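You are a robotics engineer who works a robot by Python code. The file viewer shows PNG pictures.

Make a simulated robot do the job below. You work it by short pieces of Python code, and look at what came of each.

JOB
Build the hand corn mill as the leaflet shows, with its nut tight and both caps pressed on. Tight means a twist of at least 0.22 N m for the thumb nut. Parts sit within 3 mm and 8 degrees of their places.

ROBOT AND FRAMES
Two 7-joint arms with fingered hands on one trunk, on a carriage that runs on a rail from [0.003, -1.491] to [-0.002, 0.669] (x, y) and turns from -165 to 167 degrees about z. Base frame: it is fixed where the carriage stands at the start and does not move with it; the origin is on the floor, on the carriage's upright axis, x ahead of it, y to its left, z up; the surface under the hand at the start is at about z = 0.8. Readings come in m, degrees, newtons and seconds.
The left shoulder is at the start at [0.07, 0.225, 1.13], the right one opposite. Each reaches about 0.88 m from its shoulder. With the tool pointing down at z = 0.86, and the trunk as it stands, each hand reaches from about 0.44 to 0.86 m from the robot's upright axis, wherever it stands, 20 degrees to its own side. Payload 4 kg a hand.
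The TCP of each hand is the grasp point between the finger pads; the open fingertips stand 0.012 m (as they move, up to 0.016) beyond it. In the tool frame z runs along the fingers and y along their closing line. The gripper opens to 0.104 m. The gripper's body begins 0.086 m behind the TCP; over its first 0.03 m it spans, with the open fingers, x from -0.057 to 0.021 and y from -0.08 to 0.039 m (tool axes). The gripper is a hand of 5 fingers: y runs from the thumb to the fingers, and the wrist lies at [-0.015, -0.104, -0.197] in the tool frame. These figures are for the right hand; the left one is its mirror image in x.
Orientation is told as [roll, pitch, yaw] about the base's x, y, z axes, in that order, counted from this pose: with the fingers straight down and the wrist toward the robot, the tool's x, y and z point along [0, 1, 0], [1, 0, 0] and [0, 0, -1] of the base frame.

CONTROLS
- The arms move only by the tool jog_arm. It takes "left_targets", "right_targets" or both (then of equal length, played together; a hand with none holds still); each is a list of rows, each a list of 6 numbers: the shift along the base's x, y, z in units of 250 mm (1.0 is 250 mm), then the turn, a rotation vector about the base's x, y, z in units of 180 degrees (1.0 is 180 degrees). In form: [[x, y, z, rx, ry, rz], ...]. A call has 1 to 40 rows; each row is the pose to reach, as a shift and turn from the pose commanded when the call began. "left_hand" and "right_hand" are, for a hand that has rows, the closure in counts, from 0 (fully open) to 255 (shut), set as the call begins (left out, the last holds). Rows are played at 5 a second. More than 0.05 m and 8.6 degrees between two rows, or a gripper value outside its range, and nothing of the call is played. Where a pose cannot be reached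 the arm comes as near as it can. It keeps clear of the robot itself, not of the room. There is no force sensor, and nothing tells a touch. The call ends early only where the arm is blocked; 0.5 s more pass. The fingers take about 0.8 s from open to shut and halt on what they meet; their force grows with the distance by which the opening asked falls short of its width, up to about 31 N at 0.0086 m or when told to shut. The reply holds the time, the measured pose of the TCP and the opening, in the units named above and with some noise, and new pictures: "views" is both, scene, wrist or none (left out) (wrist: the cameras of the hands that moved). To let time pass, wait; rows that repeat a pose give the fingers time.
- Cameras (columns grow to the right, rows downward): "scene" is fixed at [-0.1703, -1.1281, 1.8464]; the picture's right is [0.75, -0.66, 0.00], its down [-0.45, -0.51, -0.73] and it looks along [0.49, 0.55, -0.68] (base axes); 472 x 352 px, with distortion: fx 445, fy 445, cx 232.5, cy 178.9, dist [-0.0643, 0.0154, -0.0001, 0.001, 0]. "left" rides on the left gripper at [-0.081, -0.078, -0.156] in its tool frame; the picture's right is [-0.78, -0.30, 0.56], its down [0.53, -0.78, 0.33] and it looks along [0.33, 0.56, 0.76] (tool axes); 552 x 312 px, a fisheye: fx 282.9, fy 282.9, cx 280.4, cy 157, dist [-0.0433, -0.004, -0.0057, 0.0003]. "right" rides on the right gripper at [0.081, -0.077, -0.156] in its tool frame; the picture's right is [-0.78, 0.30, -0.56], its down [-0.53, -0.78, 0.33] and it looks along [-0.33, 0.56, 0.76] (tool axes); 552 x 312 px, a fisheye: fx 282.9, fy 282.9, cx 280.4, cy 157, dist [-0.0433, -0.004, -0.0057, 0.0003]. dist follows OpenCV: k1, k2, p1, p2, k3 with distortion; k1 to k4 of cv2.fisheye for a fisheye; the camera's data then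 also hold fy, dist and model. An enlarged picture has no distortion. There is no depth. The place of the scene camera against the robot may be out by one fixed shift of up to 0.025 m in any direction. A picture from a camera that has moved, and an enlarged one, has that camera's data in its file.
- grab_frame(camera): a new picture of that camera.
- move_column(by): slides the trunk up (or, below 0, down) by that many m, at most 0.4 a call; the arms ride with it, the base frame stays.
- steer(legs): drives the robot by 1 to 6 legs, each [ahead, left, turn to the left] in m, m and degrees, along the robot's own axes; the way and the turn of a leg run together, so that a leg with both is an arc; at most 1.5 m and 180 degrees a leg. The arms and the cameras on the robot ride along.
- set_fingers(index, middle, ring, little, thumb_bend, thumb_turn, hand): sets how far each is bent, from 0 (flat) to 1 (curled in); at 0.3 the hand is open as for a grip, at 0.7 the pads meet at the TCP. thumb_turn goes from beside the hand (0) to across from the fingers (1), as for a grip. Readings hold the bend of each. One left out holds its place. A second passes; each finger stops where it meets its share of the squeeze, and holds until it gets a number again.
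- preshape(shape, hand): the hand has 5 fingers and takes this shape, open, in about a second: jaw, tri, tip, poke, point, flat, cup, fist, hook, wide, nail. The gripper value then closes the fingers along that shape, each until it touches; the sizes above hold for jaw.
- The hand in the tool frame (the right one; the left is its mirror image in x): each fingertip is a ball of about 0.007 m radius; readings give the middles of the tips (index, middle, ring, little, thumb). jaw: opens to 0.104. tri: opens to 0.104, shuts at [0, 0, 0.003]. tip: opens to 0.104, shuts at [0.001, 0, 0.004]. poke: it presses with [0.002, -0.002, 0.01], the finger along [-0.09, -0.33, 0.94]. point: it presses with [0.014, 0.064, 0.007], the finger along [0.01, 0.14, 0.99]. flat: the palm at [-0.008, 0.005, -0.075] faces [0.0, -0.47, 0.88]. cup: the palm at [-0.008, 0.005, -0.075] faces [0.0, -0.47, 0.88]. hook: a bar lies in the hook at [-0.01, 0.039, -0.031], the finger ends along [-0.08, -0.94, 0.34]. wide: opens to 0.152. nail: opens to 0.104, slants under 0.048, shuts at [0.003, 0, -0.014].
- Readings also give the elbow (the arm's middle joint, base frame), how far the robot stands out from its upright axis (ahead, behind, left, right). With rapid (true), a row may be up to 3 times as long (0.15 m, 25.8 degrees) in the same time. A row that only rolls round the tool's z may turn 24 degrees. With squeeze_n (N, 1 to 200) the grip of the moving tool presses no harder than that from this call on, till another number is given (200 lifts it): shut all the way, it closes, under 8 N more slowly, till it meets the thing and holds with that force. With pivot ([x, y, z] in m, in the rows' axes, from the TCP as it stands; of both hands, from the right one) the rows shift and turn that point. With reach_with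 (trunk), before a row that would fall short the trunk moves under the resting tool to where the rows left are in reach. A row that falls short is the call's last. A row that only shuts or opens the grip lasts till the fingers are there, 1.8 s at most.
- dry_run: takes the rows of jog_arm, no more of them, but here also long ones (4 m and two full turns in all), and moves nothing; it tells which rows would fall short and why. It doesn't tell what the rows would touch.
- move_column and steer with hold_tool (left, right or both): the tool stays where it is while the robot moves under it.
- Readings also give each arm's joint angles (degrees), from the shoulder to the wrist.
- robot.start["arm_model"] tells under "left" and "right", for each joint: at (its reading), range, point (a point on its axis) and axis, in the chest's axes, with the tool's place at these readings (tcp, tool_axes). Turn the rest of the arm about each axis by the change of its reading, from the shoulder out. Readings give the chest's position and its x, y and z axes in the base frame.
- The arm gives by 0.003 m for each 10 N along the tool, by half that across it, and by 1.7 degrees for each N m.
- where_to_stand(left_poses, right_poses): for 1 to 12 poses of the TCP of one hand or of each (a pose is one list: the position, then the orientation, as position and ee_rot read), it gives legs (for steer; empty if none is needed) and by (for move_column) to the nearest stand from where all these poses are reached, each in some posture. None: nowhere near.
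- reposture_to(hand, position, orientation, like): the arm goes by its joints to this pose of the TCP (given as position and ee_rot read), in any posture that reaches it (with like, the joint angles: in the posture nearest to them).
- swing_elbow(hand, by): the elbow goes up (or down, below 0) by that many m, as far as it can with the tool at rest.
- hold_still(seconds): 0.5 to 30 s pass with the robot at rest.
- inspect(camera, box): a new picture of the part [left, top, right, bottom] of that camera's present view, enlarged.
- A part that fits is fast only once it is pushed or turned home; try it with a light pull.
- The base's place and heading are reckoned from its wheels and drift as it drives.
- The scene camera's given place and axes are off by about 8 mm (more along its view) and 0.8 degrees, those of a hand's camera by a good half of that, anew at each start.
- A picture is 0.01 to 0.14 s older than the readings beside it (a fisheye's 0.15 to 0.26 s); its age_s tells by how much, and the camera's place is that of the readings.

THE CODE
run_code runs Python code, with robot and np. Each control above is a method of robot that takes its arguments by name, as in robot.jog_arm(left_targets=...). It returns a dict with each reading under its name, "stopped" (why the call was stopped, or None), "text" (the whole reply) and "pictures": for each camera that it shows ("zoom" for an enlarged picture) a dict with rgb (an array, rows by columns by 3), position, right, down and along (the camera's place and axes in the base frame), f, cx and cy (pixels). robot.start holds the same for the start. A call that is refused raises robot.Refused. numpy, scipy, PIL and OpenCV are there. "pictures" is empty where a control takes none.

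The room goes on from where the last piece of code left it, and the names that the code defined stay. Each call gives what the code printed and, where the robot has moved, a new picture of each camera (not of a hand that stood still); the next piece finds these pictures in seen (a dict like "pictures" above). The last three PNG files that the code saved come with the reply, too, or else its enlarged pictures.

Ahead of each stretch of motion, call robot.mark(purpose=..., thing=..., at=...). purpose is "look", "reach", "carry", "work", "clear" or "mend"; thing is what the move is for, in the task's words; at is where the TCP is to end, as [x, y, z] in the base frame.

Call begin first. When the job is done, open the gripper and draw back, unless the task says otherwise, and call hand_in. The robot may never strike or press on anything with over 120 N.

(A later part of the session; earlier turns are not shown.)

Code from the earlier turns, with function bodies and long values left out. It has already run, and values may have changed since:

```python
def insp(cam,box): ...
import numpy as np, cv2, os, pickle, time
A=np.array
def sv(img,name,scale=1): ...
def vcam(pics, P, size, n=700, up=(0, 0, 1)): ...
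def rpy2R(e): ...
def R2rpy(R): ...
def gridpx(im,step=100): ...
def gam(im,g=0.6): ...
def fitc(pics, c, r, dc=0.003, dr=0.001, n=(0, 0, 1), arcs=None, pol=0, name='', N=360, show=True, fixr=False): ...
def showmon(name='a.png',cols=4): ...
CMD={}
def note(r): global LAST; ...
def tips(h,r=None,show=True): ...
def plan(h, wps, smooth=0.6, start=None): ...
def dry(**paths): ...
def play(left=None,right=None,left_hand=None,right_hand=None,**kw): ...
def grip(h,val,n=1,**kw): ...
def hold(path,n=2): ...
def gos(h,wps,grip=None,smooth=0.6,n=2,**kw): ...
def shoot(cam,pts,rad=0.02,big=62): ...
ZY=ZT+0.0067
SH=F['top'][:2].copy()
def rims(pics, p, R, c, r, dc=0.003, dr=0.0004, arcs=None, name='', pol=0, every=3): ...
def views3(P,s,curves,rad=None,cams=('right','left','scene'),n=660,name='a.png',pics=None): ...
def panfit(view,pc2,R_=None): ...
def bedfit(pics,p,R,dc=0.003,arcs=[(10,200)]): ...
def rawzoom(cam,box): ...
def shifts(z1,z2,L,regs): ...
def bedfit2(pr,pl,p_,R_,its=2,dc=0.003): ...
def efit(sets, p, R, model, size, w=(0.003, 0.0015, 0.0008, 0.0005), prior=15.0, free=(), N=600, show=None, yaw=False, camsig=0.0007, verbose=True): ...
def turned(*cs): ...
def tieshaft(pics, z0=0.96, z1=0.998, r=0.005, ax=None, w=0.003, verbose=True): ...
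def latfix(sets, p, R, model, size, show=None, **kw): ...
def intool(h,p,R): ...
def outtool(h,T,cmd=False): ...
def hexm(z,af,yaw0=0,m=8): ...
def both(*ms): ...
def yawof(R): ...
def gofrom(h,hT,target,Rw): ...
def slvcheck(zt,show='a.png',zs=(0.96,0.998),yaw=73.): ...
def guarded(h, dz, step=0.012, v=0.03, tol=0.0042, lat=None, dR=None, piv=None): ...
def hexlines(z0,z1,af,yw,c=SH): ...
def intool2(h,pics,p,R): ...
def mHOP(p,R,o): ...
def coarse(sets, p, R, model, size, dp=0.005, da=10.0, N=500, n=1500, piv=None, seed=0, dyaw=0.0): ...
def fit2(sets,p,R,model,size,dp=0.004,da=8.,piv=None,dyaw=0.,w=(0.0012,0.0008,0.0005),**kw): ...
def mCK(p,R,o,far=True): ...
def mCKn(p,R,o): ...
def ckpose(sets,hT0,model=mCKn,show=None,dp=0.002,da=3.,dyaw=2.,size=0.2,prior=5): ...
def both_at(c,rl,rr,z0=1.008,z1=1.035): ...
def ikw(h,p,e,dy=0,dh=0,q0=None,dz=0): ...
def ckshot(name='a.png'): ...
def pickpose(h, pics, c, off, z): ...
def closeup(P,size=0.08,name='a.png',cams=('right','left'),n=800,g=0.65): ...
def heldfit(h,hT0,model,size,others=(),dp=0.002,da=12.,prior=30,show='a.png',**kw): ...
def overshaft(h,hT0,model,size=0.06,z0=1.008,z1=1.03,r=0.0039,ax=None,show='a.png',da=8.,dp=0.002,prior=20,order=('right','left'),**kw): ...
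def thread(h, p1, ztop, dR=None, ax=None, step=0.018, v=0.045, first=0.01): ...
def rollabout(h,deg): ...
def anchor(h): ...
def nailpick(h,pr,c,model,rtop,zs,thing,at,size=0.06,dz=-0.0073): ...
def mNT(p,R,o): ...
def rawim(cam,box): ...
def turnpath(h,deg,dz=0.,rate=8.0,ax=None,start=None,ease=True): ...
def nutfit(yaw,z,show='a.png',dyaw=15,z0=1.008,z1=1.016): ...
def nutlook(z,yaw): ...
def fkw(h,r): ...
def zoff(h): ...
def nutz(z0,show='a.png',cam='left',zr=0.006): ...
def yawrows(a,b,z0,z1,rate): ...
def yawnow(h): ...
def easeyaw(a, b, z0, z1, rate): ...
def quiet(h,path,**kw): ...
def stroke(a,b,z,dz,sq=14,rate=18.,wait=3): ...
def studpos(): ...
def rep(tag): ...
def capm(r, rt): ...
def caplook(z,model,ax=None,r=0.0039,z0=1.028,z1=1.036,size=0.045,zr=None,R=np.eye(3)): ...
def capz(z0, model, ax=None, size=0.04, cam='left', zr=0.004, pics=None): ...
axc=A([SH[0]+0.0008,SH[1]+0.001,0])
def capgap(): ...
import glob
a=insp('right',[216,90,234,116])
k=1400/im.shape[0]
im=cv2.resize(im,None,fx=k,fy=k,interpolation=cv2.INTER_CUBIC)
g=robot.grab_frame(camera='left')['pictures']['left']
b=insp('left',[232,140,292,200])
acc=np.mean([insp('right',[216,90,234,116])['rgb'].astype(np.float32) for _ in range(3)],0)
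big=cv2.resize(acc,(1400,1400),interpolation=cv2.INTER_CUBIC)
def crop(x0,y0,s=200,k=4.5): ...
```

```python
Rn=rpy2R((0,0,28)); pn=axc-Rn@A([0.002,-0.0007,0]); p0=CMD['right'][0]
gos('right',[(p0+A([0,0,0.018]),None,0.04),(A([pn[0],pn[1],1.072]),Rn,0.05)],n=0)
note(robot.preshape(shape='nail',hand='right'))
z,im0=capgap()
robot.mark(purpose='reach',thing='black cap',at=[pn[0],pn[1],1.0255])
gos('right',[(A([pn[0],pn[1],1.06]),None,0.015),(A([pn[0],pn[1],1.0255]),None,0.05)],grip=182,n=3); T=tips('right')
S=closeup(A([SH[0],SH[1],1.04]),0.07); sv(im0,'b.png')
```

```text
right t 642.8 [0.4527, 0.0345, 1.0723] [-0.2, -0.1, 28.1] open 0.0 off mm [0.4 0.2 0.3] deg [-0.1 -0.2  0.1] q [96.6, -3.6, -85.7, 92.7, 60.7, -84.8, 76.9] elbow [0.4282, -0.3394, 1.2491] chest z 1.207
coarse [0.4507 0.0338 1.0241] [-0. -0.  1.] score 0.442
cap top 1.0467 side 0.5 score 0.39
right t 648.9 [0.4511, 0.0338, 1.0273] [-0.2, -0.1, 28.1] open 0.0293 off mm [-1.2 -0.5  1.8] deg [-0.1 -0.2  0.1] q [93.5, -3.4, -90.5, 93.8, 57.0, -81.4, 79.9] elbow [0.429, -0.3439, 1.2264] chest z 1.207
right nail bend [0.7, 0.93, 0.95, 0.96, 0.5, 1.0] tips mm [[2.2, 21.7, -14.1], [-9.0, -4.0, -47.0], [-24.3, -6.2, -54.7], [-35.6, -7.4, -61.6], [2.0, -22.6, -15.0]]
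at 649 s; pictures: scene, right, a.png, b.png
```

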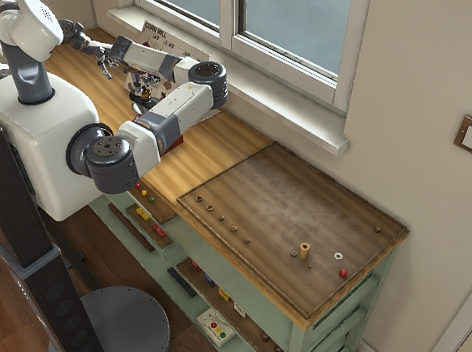

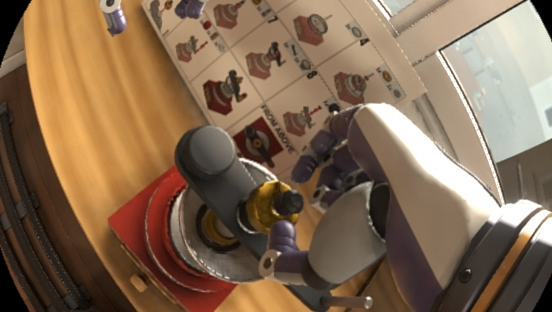

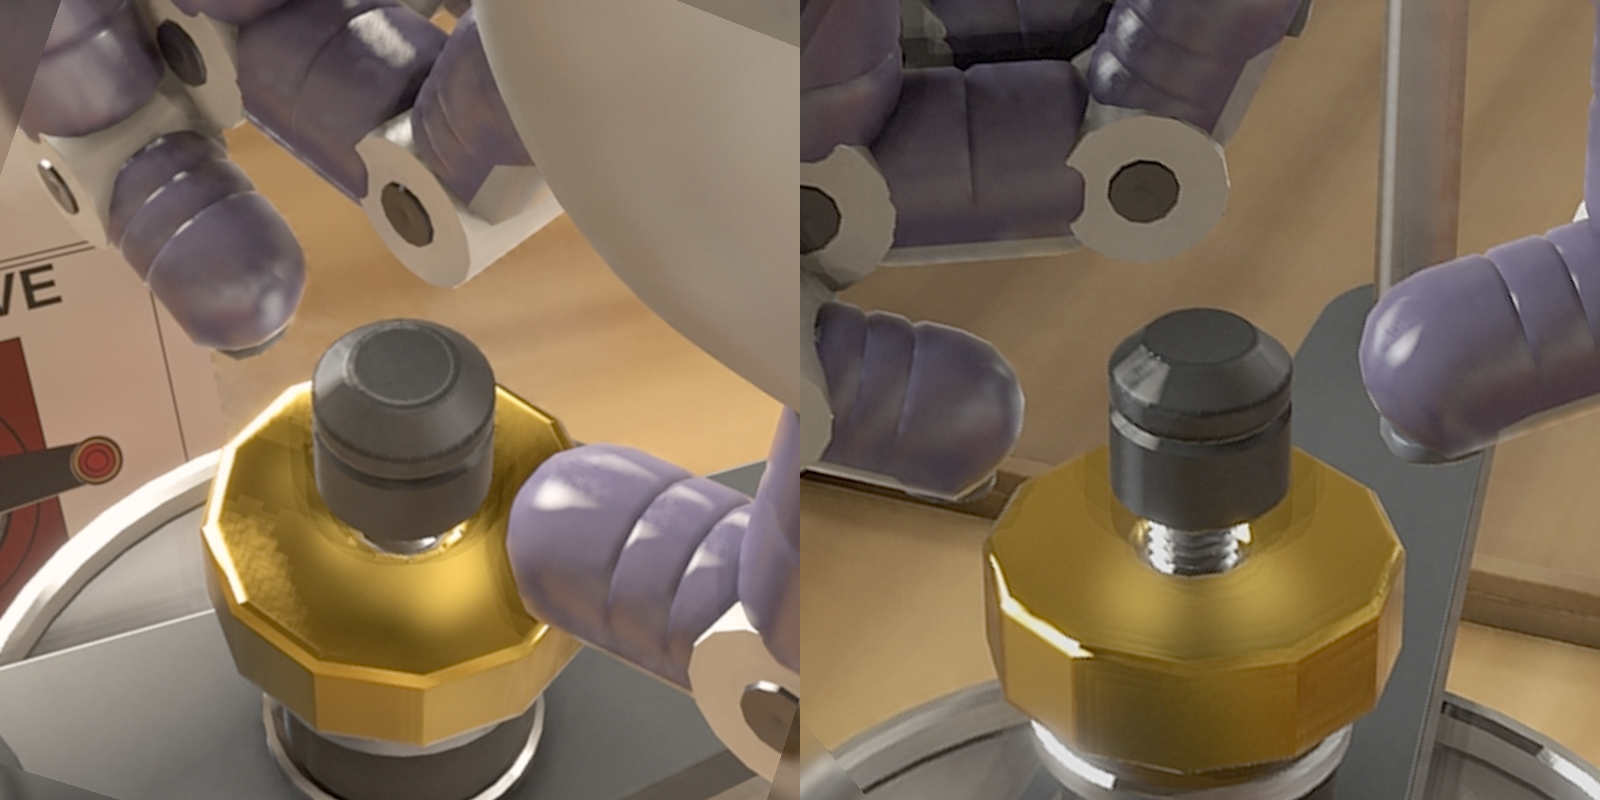

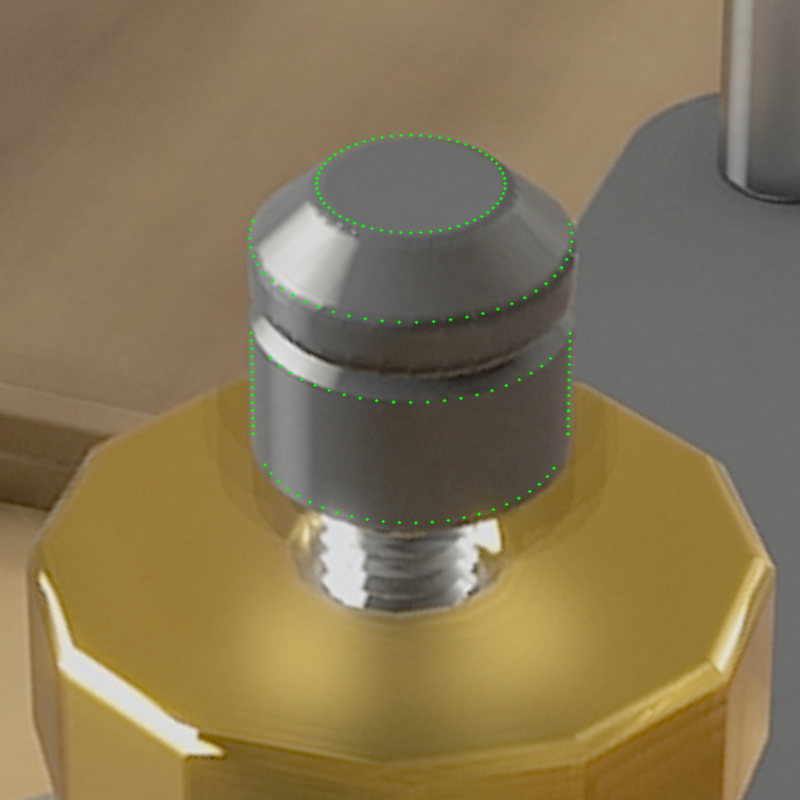

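```python
robot.mark(purpose='work',thing='black cap',at=[pn[0],pn[1],1.0295])
grip('right',255,n=1,squeeze_n=2.5); z,im1=capgap()
gos('right',[(CMD['right'][0]+A([0,0,0.004]),None,0.01)],n=2); tips('right'); z,im2=capgap()
sv(np.hstack([im1,im2]),'a.png')
```

```text
right t 650.5 [0.4513, 0.0338, 1.0272] [-0.2, -0.1, 28.1] open 0.0115 off mm [-1.  -0.5  1.7] deg [-0.1 -0.2  0.1] q [93.5, -3.4, -90.5, 93.8, 57.0, -81.4, 79.9] elbow [0.429, -0.3439, 1.2264] chest z 1.207
right nail bend [0.74, 0.95, 0.97, 0.98, 0.5, 1.0] tips mm [[2.4, 12.9, -12.7], [-9.2, -4.2, -51.2], [-25.0, -7.1, -59.5], [-36.3, -8.0, -64.4], [2.3, -15.1, -15.4]]
coarse [0.4506 0.0337 1.0241] [0.    0.001 1.   ] score 0.382
cap top 1.0466 side 0.7 score 0.43
right t 652.0 [0.4521, 0.033, 1.0289] [-0.2, 0.0, 28.1] open 0.0113 off mm [-0.2 -1.3 -0.6] deg [-0.2 -0.1  0.1] q [93.7, -3.4, -90.3, 94.0, 57.2, -81.7, 79.9] elbow [0.4307, -0.3435, 1.2286] chest z 1.207
right nail bend [0.74, 0.96, 0.98, 0.99, 0.5, 1.0] tips mm [[2.4, 12.9, -12.7], [-9.6, -4.3, -52.3], [-24.9, -8.0, -60.6], [-37.2, -7.3, -64.7], [2.3, -15.1, -15.4]]
coarse [0.4506 0.0337 1.0255] [0. 0. 1.] score 0.421
cap top 1.0468 side 0.8 score 0.40
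at 652 s; pictures: scene, right, a.png
```

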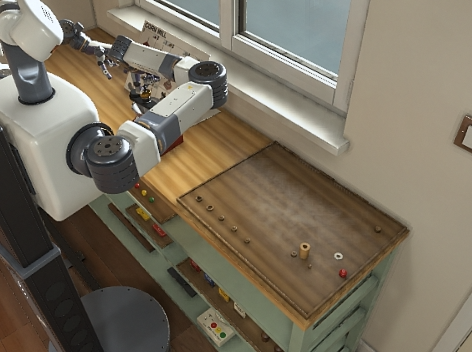

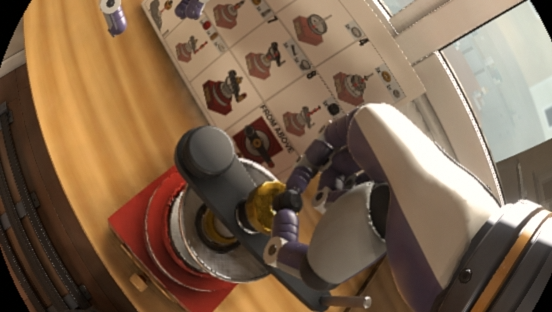

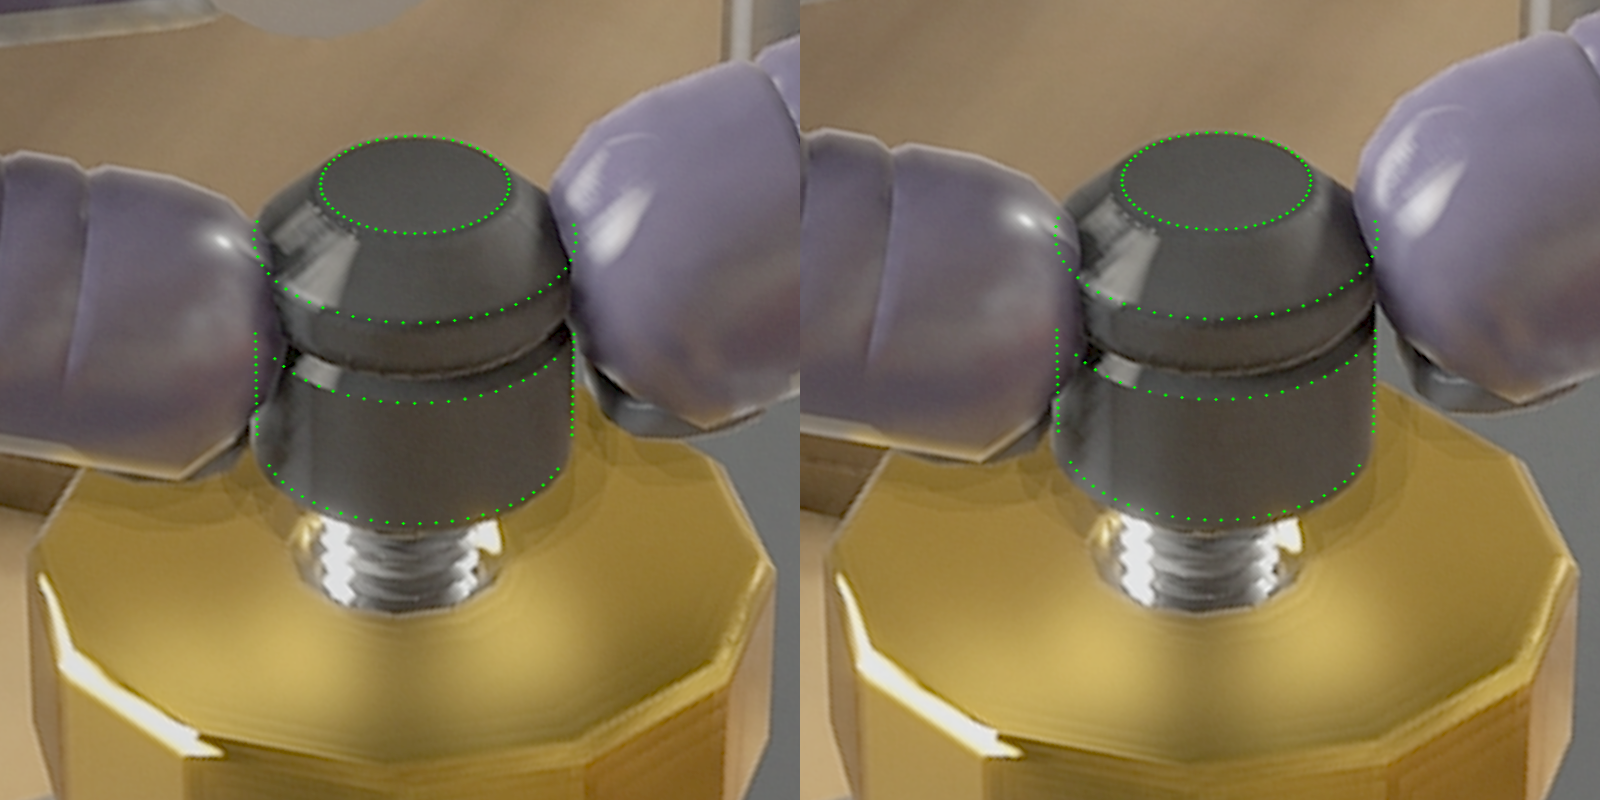

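```python
p0=CMD['right'][0]; wW=A([0.5525,-0.7485,ZY+0.003])
path=[CMD['right']]*2+hold(plan('right',[(p0+A([0,0,0.03]),None,0.08),((0.47,-0.02,1.072),None,0.15),((0.525,-0.16,1.055),(0,0,22),0.22),((0.555,-0.46,0.96),(0,0,12),0.235),((wW[0],-0.72,0.875),(0,0,5),0.23),((wW[0],wW[1]-0.002,0.85),None,0.12),((wW[0],wW[1]-0.002,0.828),None,0.06)]),3)
if dry(right=path):
    robot.mark(purpose='clear',thing='black cap',at=[0.465,0.0,1.068])
    k=next(i for i,(p,R) in enumerate(path) if p[1]<0.0); print(k,len(path))
    play(right=path[:k+1],right_hand=169,squeeze_n=200)
    robot.mark(purpose='reach',thing='white washer',at=[wW[0],wW[1]-0.002,ZY-0.0073])
    play(right=path[k+1:]); tips('right')
    pr=shoot('right',[(wW,0.025),(A([0.483,-0.679,0.83]),0.03)],big=100); prWW=pr
    f=fitc(pr,wW,0.0112,0.004,0.0008,name='outer'); g=fitc(pr,f['c'],0.0067,0.001,0.0005,name='bore'); print(f['c'],f['r'],g['c'],g['r']); showmon('b.png')
    z,im=capgap()
    sv(np.hstack([gam(vcam(pr,wW,0.05,800)['rgb'],0.9),im]),'a.png')
```

```text
dry right 32 every row is in reach
6 32
right t 654.6 [0.4686, -0.0132, 1.0687] [-0.1, -0.2, 27.6] open 0.0357 off mm [ 0.8 -1.7  1.9] deg [ 0.  -0.2 -0. ] q [96.0, 4.6, -86.2, 99.7, 60.5, -84.0, 76.6] elbow [0.4353, -0.3892, 1.2454] chest z 1.2077
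right t 659.6 [0.5519, -0.7522, 0.8283] [0.1, -0.1, 5.1] open 0.0357 off mm [-0.6 -1.7  0.3] deg [ 0.1 -0.1  0.1] q [64.1, 87.9, -95.7, 82.0, 101.1, -21.6, -10.0] elbow [0.176, -0.7616, 1.1922] chest z 1.2075
right nail bend [0.67, 0.93, 0.95, 0.96, 0.47, 1.0] tips mm [[1.6, 25.2, -13.6], [-8.7, -4.0, -46.9], [-25.0, -7.1, -54.9], [-36.2, -7.8, -61.7], [2.5, -25.5, -14.8]]
[ 0.5521 -0.7477  0.8116] 0.011946270024955939 [ 0.552  -0.7482  0.8116] 0.0062384329001367615
coarse [0.4519 0.0333 1.0235] [-0.001  0.     1.   ] score 0.449
cap top 1.0464 side 0.4 score 0.40
at 660 s; pictures: scene, right, b.png, a.png
```

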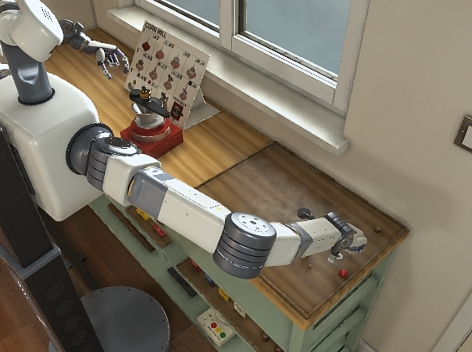

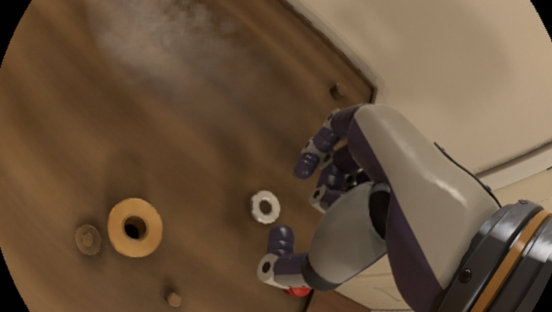

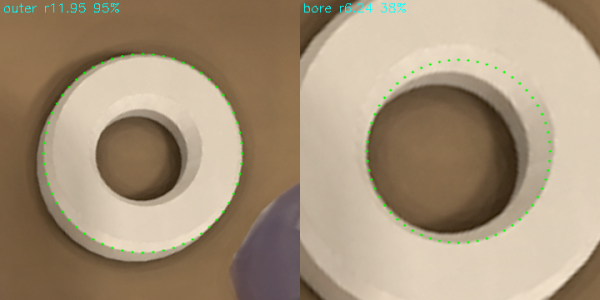

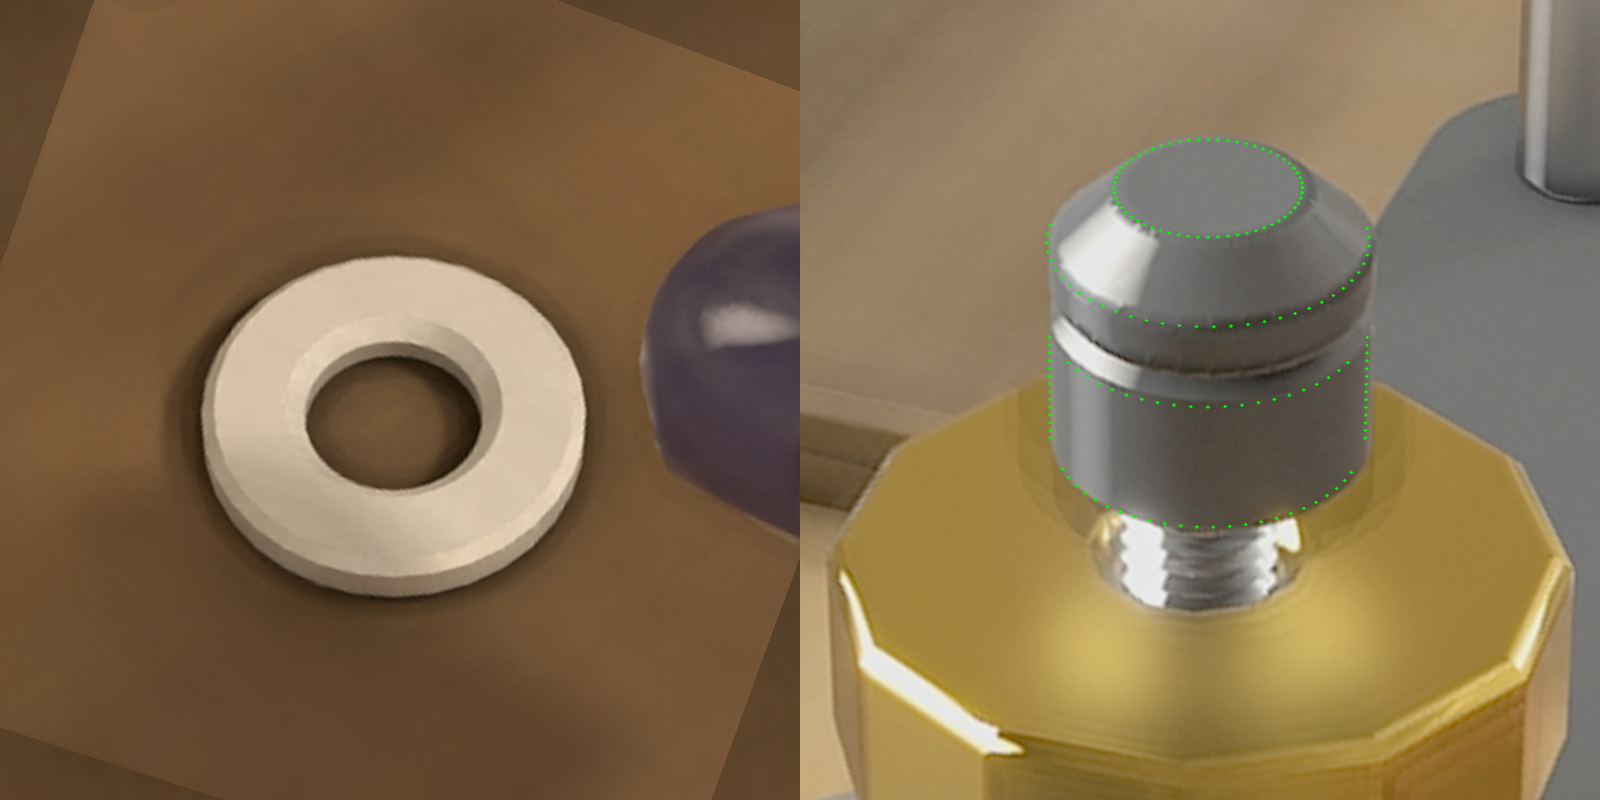

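```python
mWW=turned((-0.0007,0.012,'all'),(-0.0028,0.012,(-65,65)),(-0.001,0.0057,'far'),(-0.002,0.0057,(130,230)),(-0.001,0.0057,(-60,60)))
ST=A([0.460,-0.0703])
o=nailpick('right',pr,f['c']+A([0,0,-0.0003]),mWW,0.0119,ZY,'white washer',[ST[0],ST[1],0.984])
if o: p1,R1,hT,S=o
```

```text
arm off [-1.4 -1.   0.2] to [ 0.5538 -0.7489  0.8013]
right t 661.5 [0.5526, -0.7494, 0.8016] [0.1, -0.1, 5.1] open 0.0357 off mm [-1.2 -0.5  0.3] deg [ 0.1 -0.1  0.1] q [61.2, 85.2, -96.8, 79.4, 103.9, -17.8, -12.2] elbow [0.188, -0.756, 1.1834] chest z 1.2075
right nail bend [0.67, 0.93, 0.95, 0.96, 0.47, 1.0] tips mm [[1.6, 25.2, -13.6], [-8.7, -4.0, -46.9], [-25.0, -7.1, -54.9], [-36.2, -7.8, -61.7], [2.5, -25.5, -14.8]]
in tool [ 1.1  1.1 -9.3] 0.9583333333333334
right t 664.3 [0.5521, -0.7501, 0.8037] [0.1, -0.1, 5.1] open 0.0166 off mm [-1.7 -1.2  2.4] deg [ 0.1 -0.1  0.1] q [61.3, 85.3, -96.8, 79.5, 103.9, -17.9, -12.2] elbow [0.1843, -0.7562, 1.1815] chest z 1.2064
right nail bend [0.72, 0.99, 1.0, 1.0, 0.5, 1.0] tips mm [[2.9, 15.8, -12.9], [-9.5, -3.5, -56.3], [-24.8, -6.3, -64.8], [-36.4, -6.4, -69.9], [2.9, -17.6, -13.8]]
right t 665.8 [0.5508, -0.7488, 0.8429] [0.1, -0.1, 5.1] open 0.0165 off mm [-3.   0.1  1.6] deg [ 0.1 -0.1  0.1] q [64.1, 89.1, -93.5, 83.8, 98.4, -23.7, -7.5] elbow [0.1705, -0.761, 1.1941] chest z 1.2064
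right nail bend [0.72, 0.99, 1.0, 1.0, 0.5, 1.0] tips mm [[2.9, 15.8, -12.9], [-9.5, -3.5, -56.3], [-24.8, -6.3, -64.8], [-36.4, -6.4, -69.9], [3.2, -17.9, -15.1]]
coarse [ 0.5502 -0.7487  0.8515] [0.068 0.01  0.998] score 0.541
efit p [ 0.5501 -0.7486  0.8516] rpy [-0.   3.7 -0.2] axis [ 0.064 -0.     0.998] sd [0.6 0.5 1. ] [0.8 0.7 0.1] cam shift mm [] n 119
in tool [ 1.1 -1.1 -9.2] axis [-0.004  0.065 -0.998] tilt 3.7
at 666 s; pictures: scene, right, b.png, a.png
```

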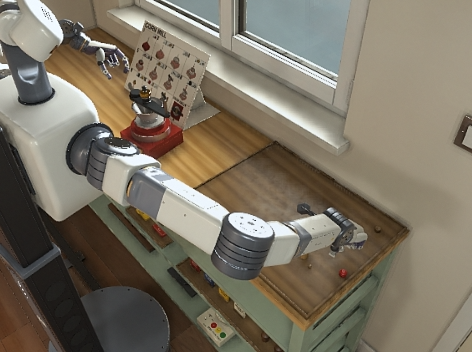

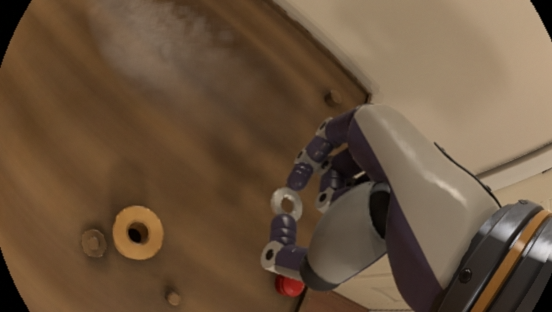

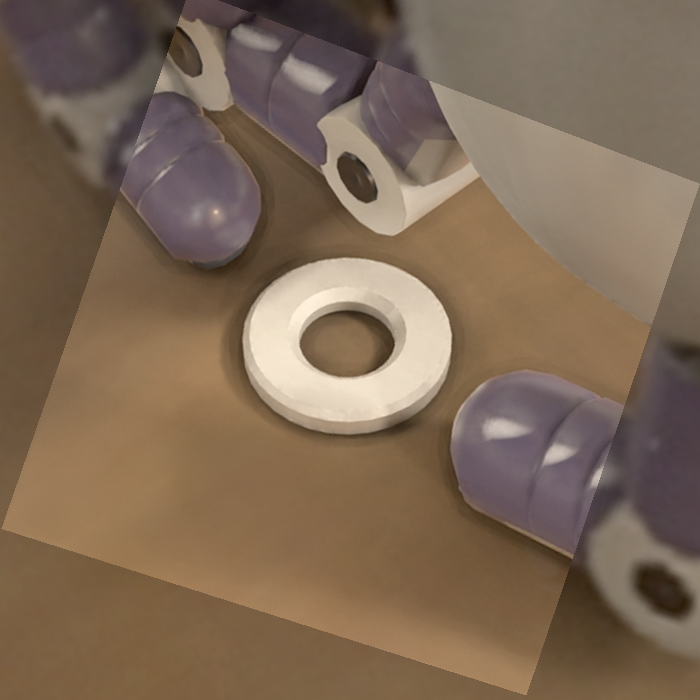

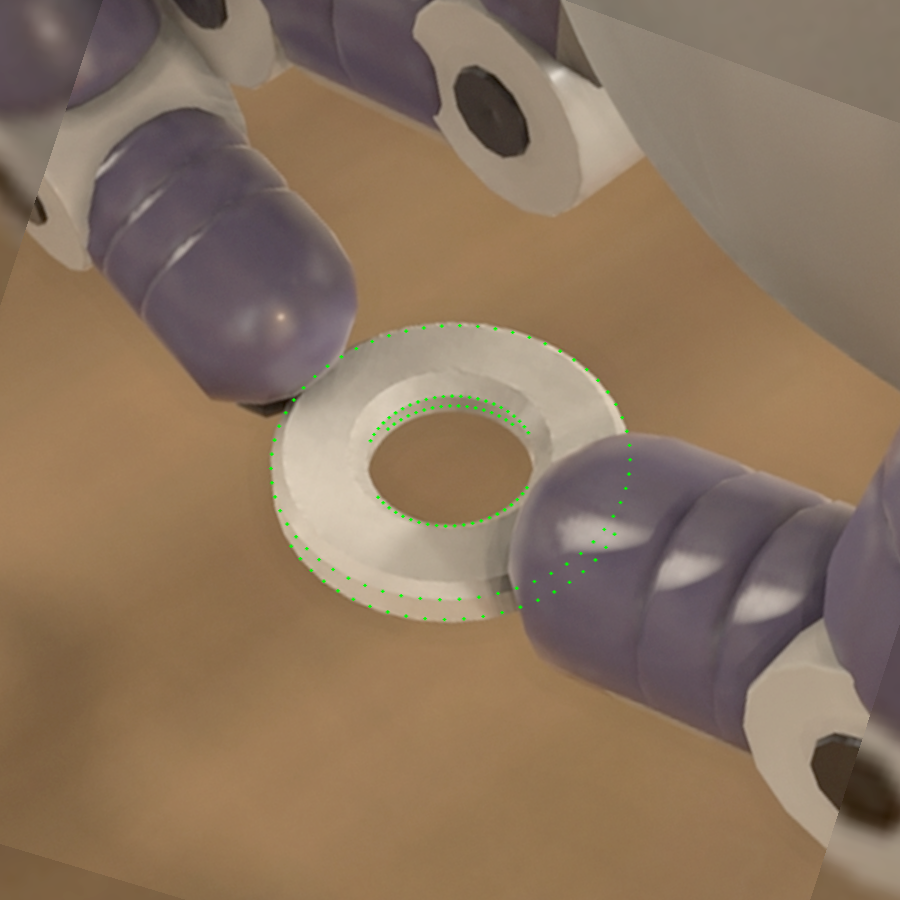

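```python
hT=(A([0.0016,-0.0012,-0.0096]),hT[1])
Rt=rpy2R((7,-2.5,45)); pt=A([ST[0]+0.0005,ST[1]+0.001,1.050])-Rt@hT[0]
path=hold(plan('right',[((0.553,-0.70,0.885),None,0.16),((0.55,-0.46,0.965),(2,-1,18),0.235),((0.50,-0.18,1.058),(6,-2,40),0.235),(pt+A([0.004,-0.015,0.014]),Rt,0.2),(pt,None,0.05)]),4)
if dry(right=path):
    play(right=path); tips('right')
    p1,R1,S=overshaft('right',hT,mWW,z0=0.998,z1=1.02,r=0.005,ax=ST,size=0.055)
```

```text
dry right 26 every row is in reach
right t 671.1 [0.4616, -0.0695, 1.0402] [7.2, -2.6, 44.8] open 0.0154 off mm [-0.3 -1.1 -0.1] deg [ 0.2  0.1 -0.2] q [85.7, 22.0, -82.0, 112.8, 59.8, -69.1, 59.3] elbow [0.4322, -0.4925, 1.1875] chest z 1.2096
right nail bend [0.73, 1.0, 1.0, 1.0, 0.5, 1.0] tips mm [[2.8, 14.5, -12.5], [-8.6, -2.4, -56.6], [-24.8, -5.2, -63.5], [-36.4, -6.4, -69.9], [2.5, -19.1, -14.6]]
shaft seen 0.8 mm along [-0.13  0.99  0.  ]
shaft seen 1.2 mm along [0.96 0.27 0.  ]
coarse [ 0.4589 -0.07    1.0486] [ 0.09  -0.176  0.98 ] score 1.017
efit p [ 0.4587 -0.0701  1.0487] rpy [11.  -1.8 40.2] axis [ 0.099 -0.166  0.981] sd [0.4 0.1 0.5] [0.3 0.3 0.1] cam shift mm [[-0.2, 0.1]] n 232
in tool [ 0.2 -2.6 -9. ] from axis mm [-1.3   0.23] z 1.0487 tilt 11.1
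at 671 s; pictures: scene, right, b.png, a.png
```

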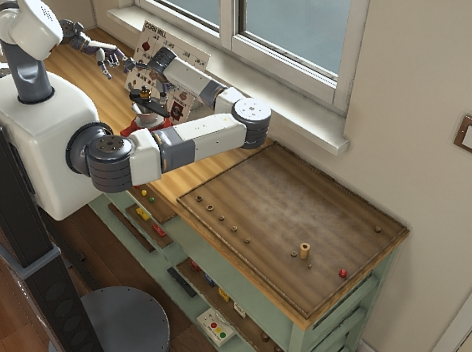

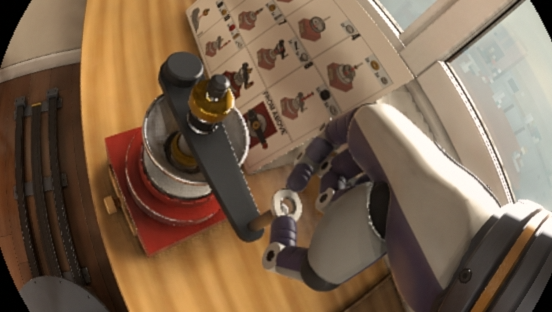

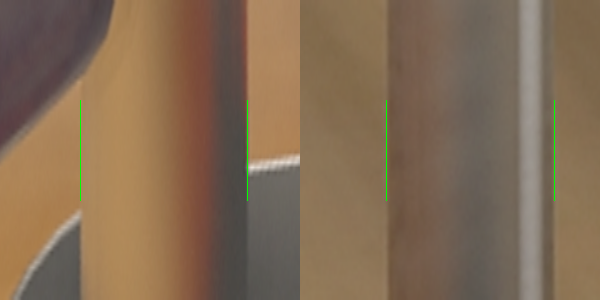

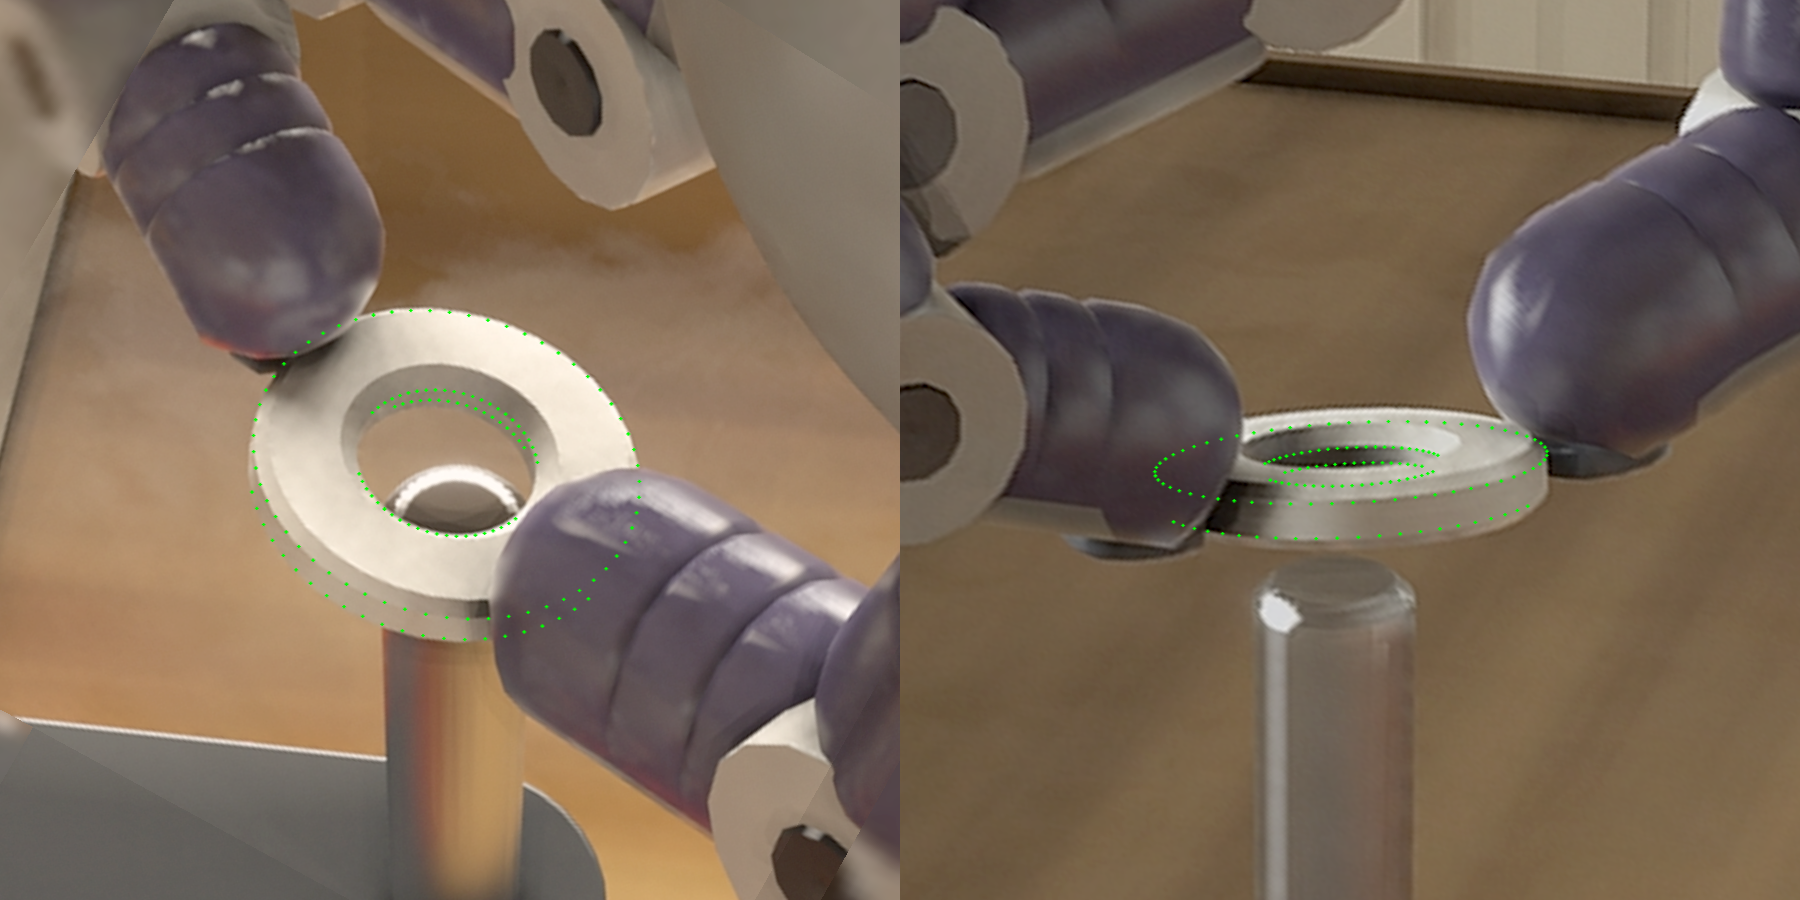

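```python
ok=thread('right',p1,1.0335,dR=rollabout('right',-6.5),ax=ST,first=0.0152); tips('right'); print(R2rpy(CMD['right'][1]))
S=closeup(A([ST[0],ST[1],1.035]),0.07)
```

```text
start off [-1.9 -0.8 -0. ]
right nail bend [0.73, 1.0, 1.0, 1.0, 0.5, 1.0] tips mm [[2.8, 14.5, -12.5], [-8.6, -2.4, -56.6], [-24.8, -5.2, -63.5], [-36.4, -6.4, -69.9], [2.0, -18.8, -14.7]]
[ 0.5 -2.5 45. ]
at 673 s; pictures: scene, right, a.png
```

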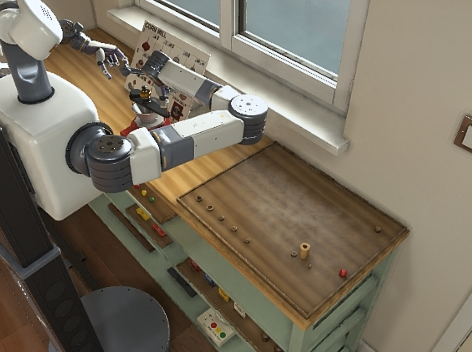

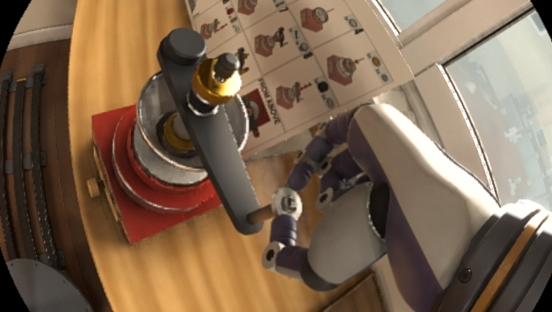

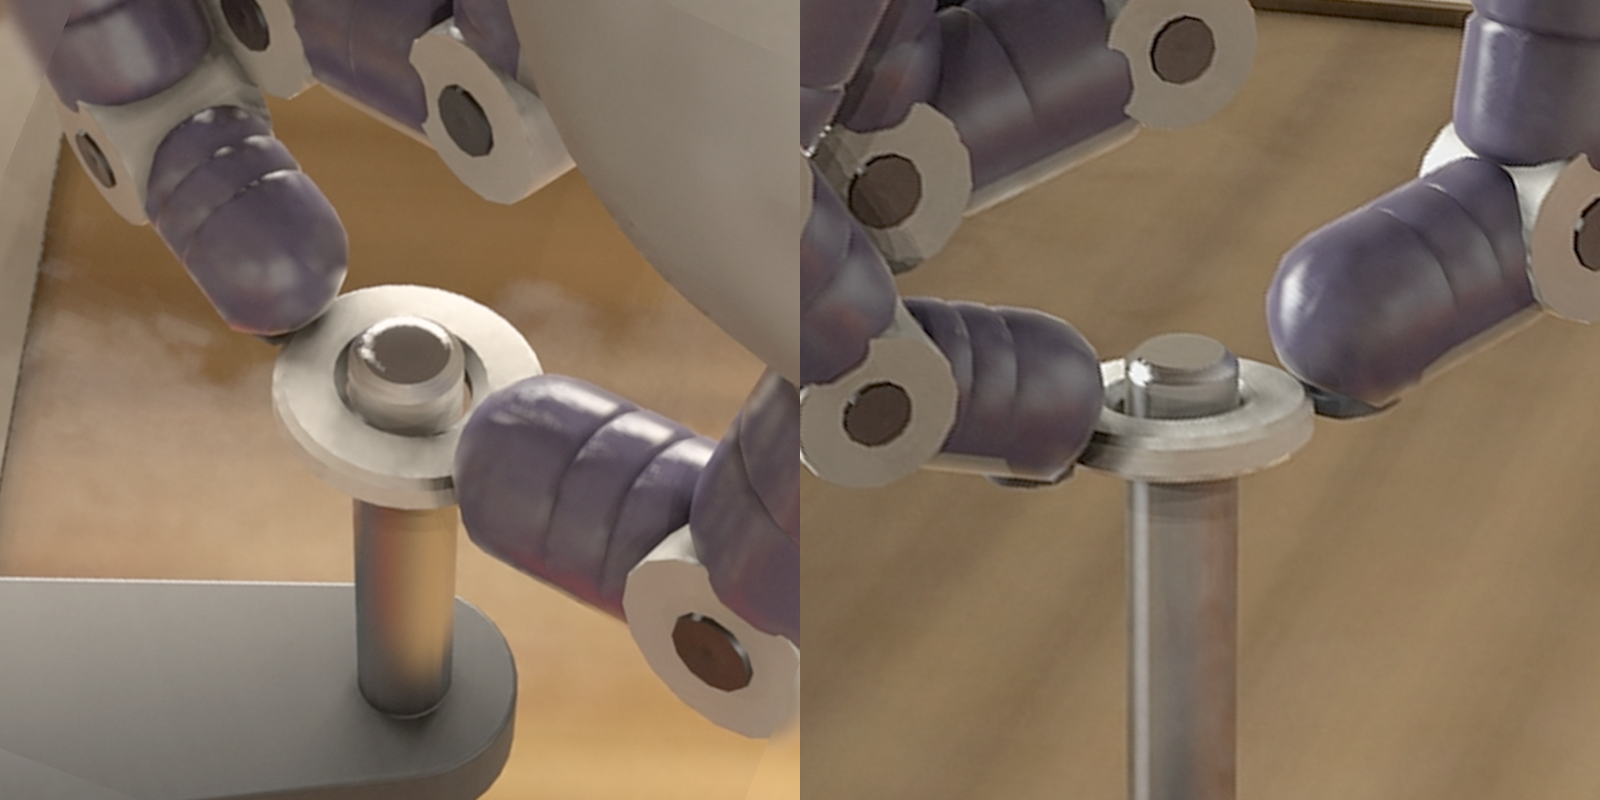

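```python
import re,glob
src={}
for i in range(0,25):
    try: t=open(f'/workdir/lib{i}.py').read()
    except: continue
    for m in re.finditer(r'^def (\w+)\(.*?(?=^\S|\Z)',t,flags=re.S|re.M):
        src[m.group(1)]=(i,m.group(0))
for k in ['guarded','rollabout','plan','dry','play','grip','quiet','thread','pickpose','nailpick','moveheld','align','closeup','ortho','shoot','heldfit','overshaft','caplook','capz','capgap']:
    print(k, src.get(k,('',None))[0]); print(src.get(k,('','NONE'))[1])
```

```text
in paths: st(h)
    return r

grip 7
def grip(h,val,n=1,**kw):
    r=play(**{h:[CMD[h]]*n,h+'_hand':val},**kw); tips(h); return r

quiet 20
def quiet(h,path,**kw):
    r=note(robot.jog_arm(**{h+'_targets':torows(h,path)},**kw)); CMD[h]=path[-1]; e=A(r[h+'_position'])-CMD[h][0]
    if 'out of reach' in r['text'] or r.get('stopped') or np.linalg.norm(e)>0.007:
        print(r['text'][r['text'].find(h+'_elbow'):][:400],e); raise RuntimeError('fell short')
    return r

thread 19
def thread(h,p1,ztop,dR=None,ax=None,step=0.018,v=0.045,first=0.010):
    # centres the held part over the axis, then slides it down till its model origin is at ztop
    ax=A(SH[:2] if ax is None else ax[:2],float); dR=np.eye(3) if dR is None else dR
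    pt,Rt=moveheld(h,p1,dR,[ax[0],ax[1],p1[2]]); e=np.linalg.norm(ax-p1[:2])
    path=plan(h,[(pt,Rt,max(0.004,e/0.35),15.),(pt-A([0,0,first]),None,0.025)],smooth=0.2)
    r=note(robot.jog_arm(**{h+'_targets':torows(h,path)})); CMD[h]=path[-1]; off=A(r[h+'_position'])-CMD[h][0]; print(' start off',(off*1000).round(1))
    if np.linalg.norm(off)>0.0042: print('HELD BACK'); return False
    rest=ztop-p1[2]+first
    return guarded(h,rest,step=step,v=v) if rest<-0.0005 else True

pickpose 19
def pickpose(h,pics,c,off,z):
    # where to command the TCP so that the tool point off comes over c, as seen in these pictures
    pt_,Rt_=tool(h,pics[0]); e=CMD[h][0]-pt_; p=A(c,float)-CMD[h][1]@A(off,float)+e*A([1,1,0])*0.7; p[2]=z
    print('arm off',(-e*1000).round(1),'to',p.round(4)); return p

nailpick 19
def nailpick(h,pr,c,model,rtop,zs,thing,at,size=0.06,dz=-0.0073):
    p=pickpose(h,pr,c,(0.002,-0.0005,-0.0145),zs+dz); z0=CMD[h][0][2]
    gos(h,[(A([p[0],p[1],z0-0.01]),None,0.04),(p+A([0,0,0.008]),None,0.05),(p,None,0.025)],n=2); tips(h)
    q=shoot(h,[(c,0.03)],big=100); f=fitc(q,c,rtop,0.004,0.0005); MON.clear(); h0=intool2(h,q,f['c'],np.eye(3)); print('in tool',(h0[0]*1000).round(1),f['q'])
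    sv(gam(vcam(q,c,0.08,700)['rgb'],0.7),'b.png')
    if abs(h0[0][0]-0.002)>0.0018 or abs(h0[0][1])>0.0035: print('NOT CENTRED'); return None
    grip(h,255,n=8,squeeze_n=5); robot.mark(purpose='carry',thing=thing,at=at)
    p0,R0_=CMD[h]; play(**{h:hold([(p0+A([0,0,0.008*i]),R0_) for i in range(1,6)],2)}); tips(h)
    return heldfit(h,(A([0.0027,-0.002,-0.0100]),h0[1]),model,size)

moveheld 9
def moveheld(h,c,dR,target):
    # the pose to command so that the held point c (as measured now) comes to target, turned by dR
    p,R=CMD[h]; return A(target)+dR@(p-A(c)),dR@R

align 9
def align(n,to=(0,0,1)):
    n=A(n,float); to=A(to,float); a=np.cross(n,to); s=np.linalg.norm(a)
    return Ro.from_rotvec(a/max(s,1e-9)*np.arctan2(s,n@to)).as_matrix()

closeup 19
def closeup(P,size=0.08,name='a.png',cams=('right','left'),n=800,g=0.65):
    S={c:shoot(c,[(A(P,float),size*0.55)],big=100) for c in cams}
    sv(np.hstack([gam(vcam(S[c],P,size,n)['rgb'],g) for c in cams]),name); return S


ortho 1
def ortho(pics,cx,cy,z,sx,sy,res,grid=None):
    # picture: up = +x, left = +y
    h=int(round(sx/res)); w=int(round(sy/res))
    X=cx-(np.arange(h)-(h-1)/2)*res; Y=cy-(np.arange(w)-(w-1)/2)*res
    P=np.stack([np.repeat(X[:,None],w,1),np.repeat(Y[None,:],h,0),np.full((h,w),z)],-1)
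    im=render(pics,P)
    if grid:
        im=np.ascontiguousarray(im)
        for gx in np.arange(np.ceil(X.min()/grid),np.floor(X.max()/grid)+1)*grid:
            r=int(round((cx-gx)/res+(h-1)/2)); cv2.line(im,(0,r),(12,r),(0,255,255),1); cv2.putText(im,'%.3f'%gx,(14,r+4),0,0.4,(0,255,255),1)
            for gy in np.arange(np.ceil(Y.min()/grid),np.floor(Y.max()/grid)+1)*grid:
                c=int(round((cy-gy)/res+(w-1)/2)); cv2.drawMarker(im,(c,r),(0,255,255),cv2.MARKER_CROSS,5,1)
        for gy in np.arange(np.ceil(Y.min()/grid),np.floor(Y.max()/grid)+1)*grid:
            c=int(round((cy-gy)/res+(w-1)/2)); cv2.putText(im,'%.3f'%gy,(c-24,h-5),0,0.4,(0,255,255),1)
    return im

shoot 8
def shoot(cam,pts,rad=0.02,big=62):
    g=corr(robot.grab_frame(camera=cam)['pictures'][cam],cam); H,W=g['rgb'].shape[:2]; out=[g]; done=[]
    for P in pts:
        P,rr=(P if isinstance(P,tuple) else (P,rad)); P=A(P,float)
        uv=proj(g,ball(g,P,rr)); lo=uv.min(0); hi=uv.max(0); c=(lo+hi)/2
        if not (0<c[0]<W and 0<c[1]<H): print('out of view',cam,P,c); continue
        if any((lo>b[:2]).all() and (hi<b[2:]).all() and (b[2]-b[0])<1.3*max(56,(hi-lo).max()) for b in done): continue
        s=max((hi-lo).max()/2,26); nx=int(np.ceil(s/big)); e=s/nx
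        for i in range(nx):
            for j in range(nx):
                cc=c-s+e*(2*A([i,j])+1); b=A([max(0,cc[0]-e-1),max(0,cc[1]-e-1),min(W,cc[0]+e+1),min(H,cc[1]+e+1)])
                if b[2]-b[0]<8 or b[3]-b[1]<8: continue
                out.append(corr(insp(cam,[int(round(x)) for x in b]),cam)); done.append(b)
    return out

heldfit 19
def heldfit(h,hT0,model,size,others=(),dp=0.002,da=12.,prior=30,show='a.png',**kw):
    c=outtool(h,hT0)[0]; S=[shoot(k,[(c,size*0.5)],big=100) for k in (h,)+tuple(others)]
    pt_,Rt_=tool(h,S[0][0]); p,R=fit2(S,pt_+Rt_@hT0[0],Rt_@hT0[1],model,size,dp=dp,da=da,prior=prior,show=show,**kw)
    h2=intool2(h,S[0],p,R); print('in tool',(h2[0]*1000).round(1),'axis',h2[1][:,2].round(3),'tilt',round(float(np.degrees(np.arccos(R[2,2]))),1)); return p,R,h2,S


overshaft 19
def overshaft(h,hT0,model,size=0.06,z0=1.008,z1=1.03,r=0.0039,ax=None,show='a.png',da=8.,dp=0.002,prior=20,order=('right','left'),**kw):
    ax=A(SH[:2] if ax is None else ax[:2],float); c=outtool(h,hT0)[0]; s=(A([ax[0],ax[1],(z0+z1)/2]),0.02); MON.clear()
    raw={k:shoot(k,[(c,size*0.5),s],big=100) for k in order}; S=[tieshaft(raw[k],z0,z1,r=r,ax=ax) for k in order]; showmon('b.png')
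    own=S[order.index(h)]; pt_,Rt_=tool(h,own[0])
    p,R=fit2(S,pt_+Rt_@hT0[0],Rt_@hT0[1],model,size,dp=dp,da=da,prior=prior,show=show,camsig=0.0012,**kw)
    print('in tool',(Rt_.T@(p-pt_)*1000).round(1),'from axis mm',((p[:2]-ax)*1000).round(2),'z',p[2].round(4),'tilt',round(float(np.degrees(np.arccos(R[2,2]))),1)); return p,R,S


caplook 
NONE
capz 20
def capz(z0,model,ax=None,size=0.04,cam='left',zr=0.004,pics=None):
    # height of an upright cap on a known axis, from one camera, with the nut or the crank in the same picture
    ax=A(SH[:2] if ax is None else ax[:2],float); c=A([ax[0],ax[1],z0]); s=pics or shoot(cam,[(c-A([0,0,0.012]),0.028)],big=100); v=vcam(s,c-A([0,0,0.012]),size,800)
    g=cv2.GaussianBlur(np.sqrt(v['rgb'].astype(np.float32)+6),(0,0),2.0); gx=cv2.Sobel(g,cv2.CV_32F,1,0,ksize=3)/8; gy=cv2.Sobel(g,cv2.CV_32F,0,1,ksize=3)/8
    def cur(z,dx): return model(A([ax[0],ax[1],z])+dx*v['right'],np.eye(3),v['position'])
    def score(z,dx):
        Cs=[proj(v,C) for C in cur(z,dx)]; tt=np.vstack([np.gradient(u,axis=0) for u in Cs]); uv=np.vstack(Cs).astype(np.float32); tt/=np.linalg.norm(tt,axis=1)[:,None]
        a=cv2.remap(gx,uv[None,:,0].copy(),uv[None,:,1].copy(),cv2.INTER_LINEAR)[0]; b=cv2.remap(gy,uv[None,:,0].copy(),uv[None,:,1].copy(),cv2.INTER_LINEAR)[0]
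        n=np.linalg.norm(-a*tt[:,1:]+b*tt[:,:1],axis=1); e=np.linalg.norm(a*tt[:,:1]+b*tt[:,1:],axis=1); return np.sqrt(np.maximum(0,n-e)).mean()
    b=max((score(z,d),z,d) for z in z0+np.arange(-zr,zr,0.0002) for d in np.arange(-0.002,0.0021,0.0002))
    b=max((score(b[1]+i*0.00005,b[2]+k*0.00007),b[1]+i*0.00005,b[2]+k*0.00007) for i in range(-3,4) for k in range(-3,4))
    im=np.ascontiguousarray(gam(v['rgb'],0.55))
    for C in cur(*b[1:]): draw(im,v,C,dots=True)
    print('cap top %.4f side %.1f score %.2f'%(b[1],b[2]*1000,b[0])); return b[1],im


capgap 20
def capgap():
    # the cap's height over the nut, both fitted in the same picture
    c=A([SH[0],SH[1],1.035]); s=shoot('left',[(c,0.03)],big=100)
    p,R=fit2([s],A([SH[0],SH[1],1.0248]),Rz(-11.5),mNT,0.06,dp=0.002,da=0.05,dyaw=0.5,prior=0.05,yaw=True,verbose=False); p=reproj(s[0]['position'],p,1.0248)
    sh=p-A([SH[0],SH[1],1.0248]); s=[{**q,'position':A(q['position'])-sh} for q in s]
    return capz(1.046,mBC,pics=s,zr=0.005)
at 673 s; pictures: none, as the robot has not moved
```

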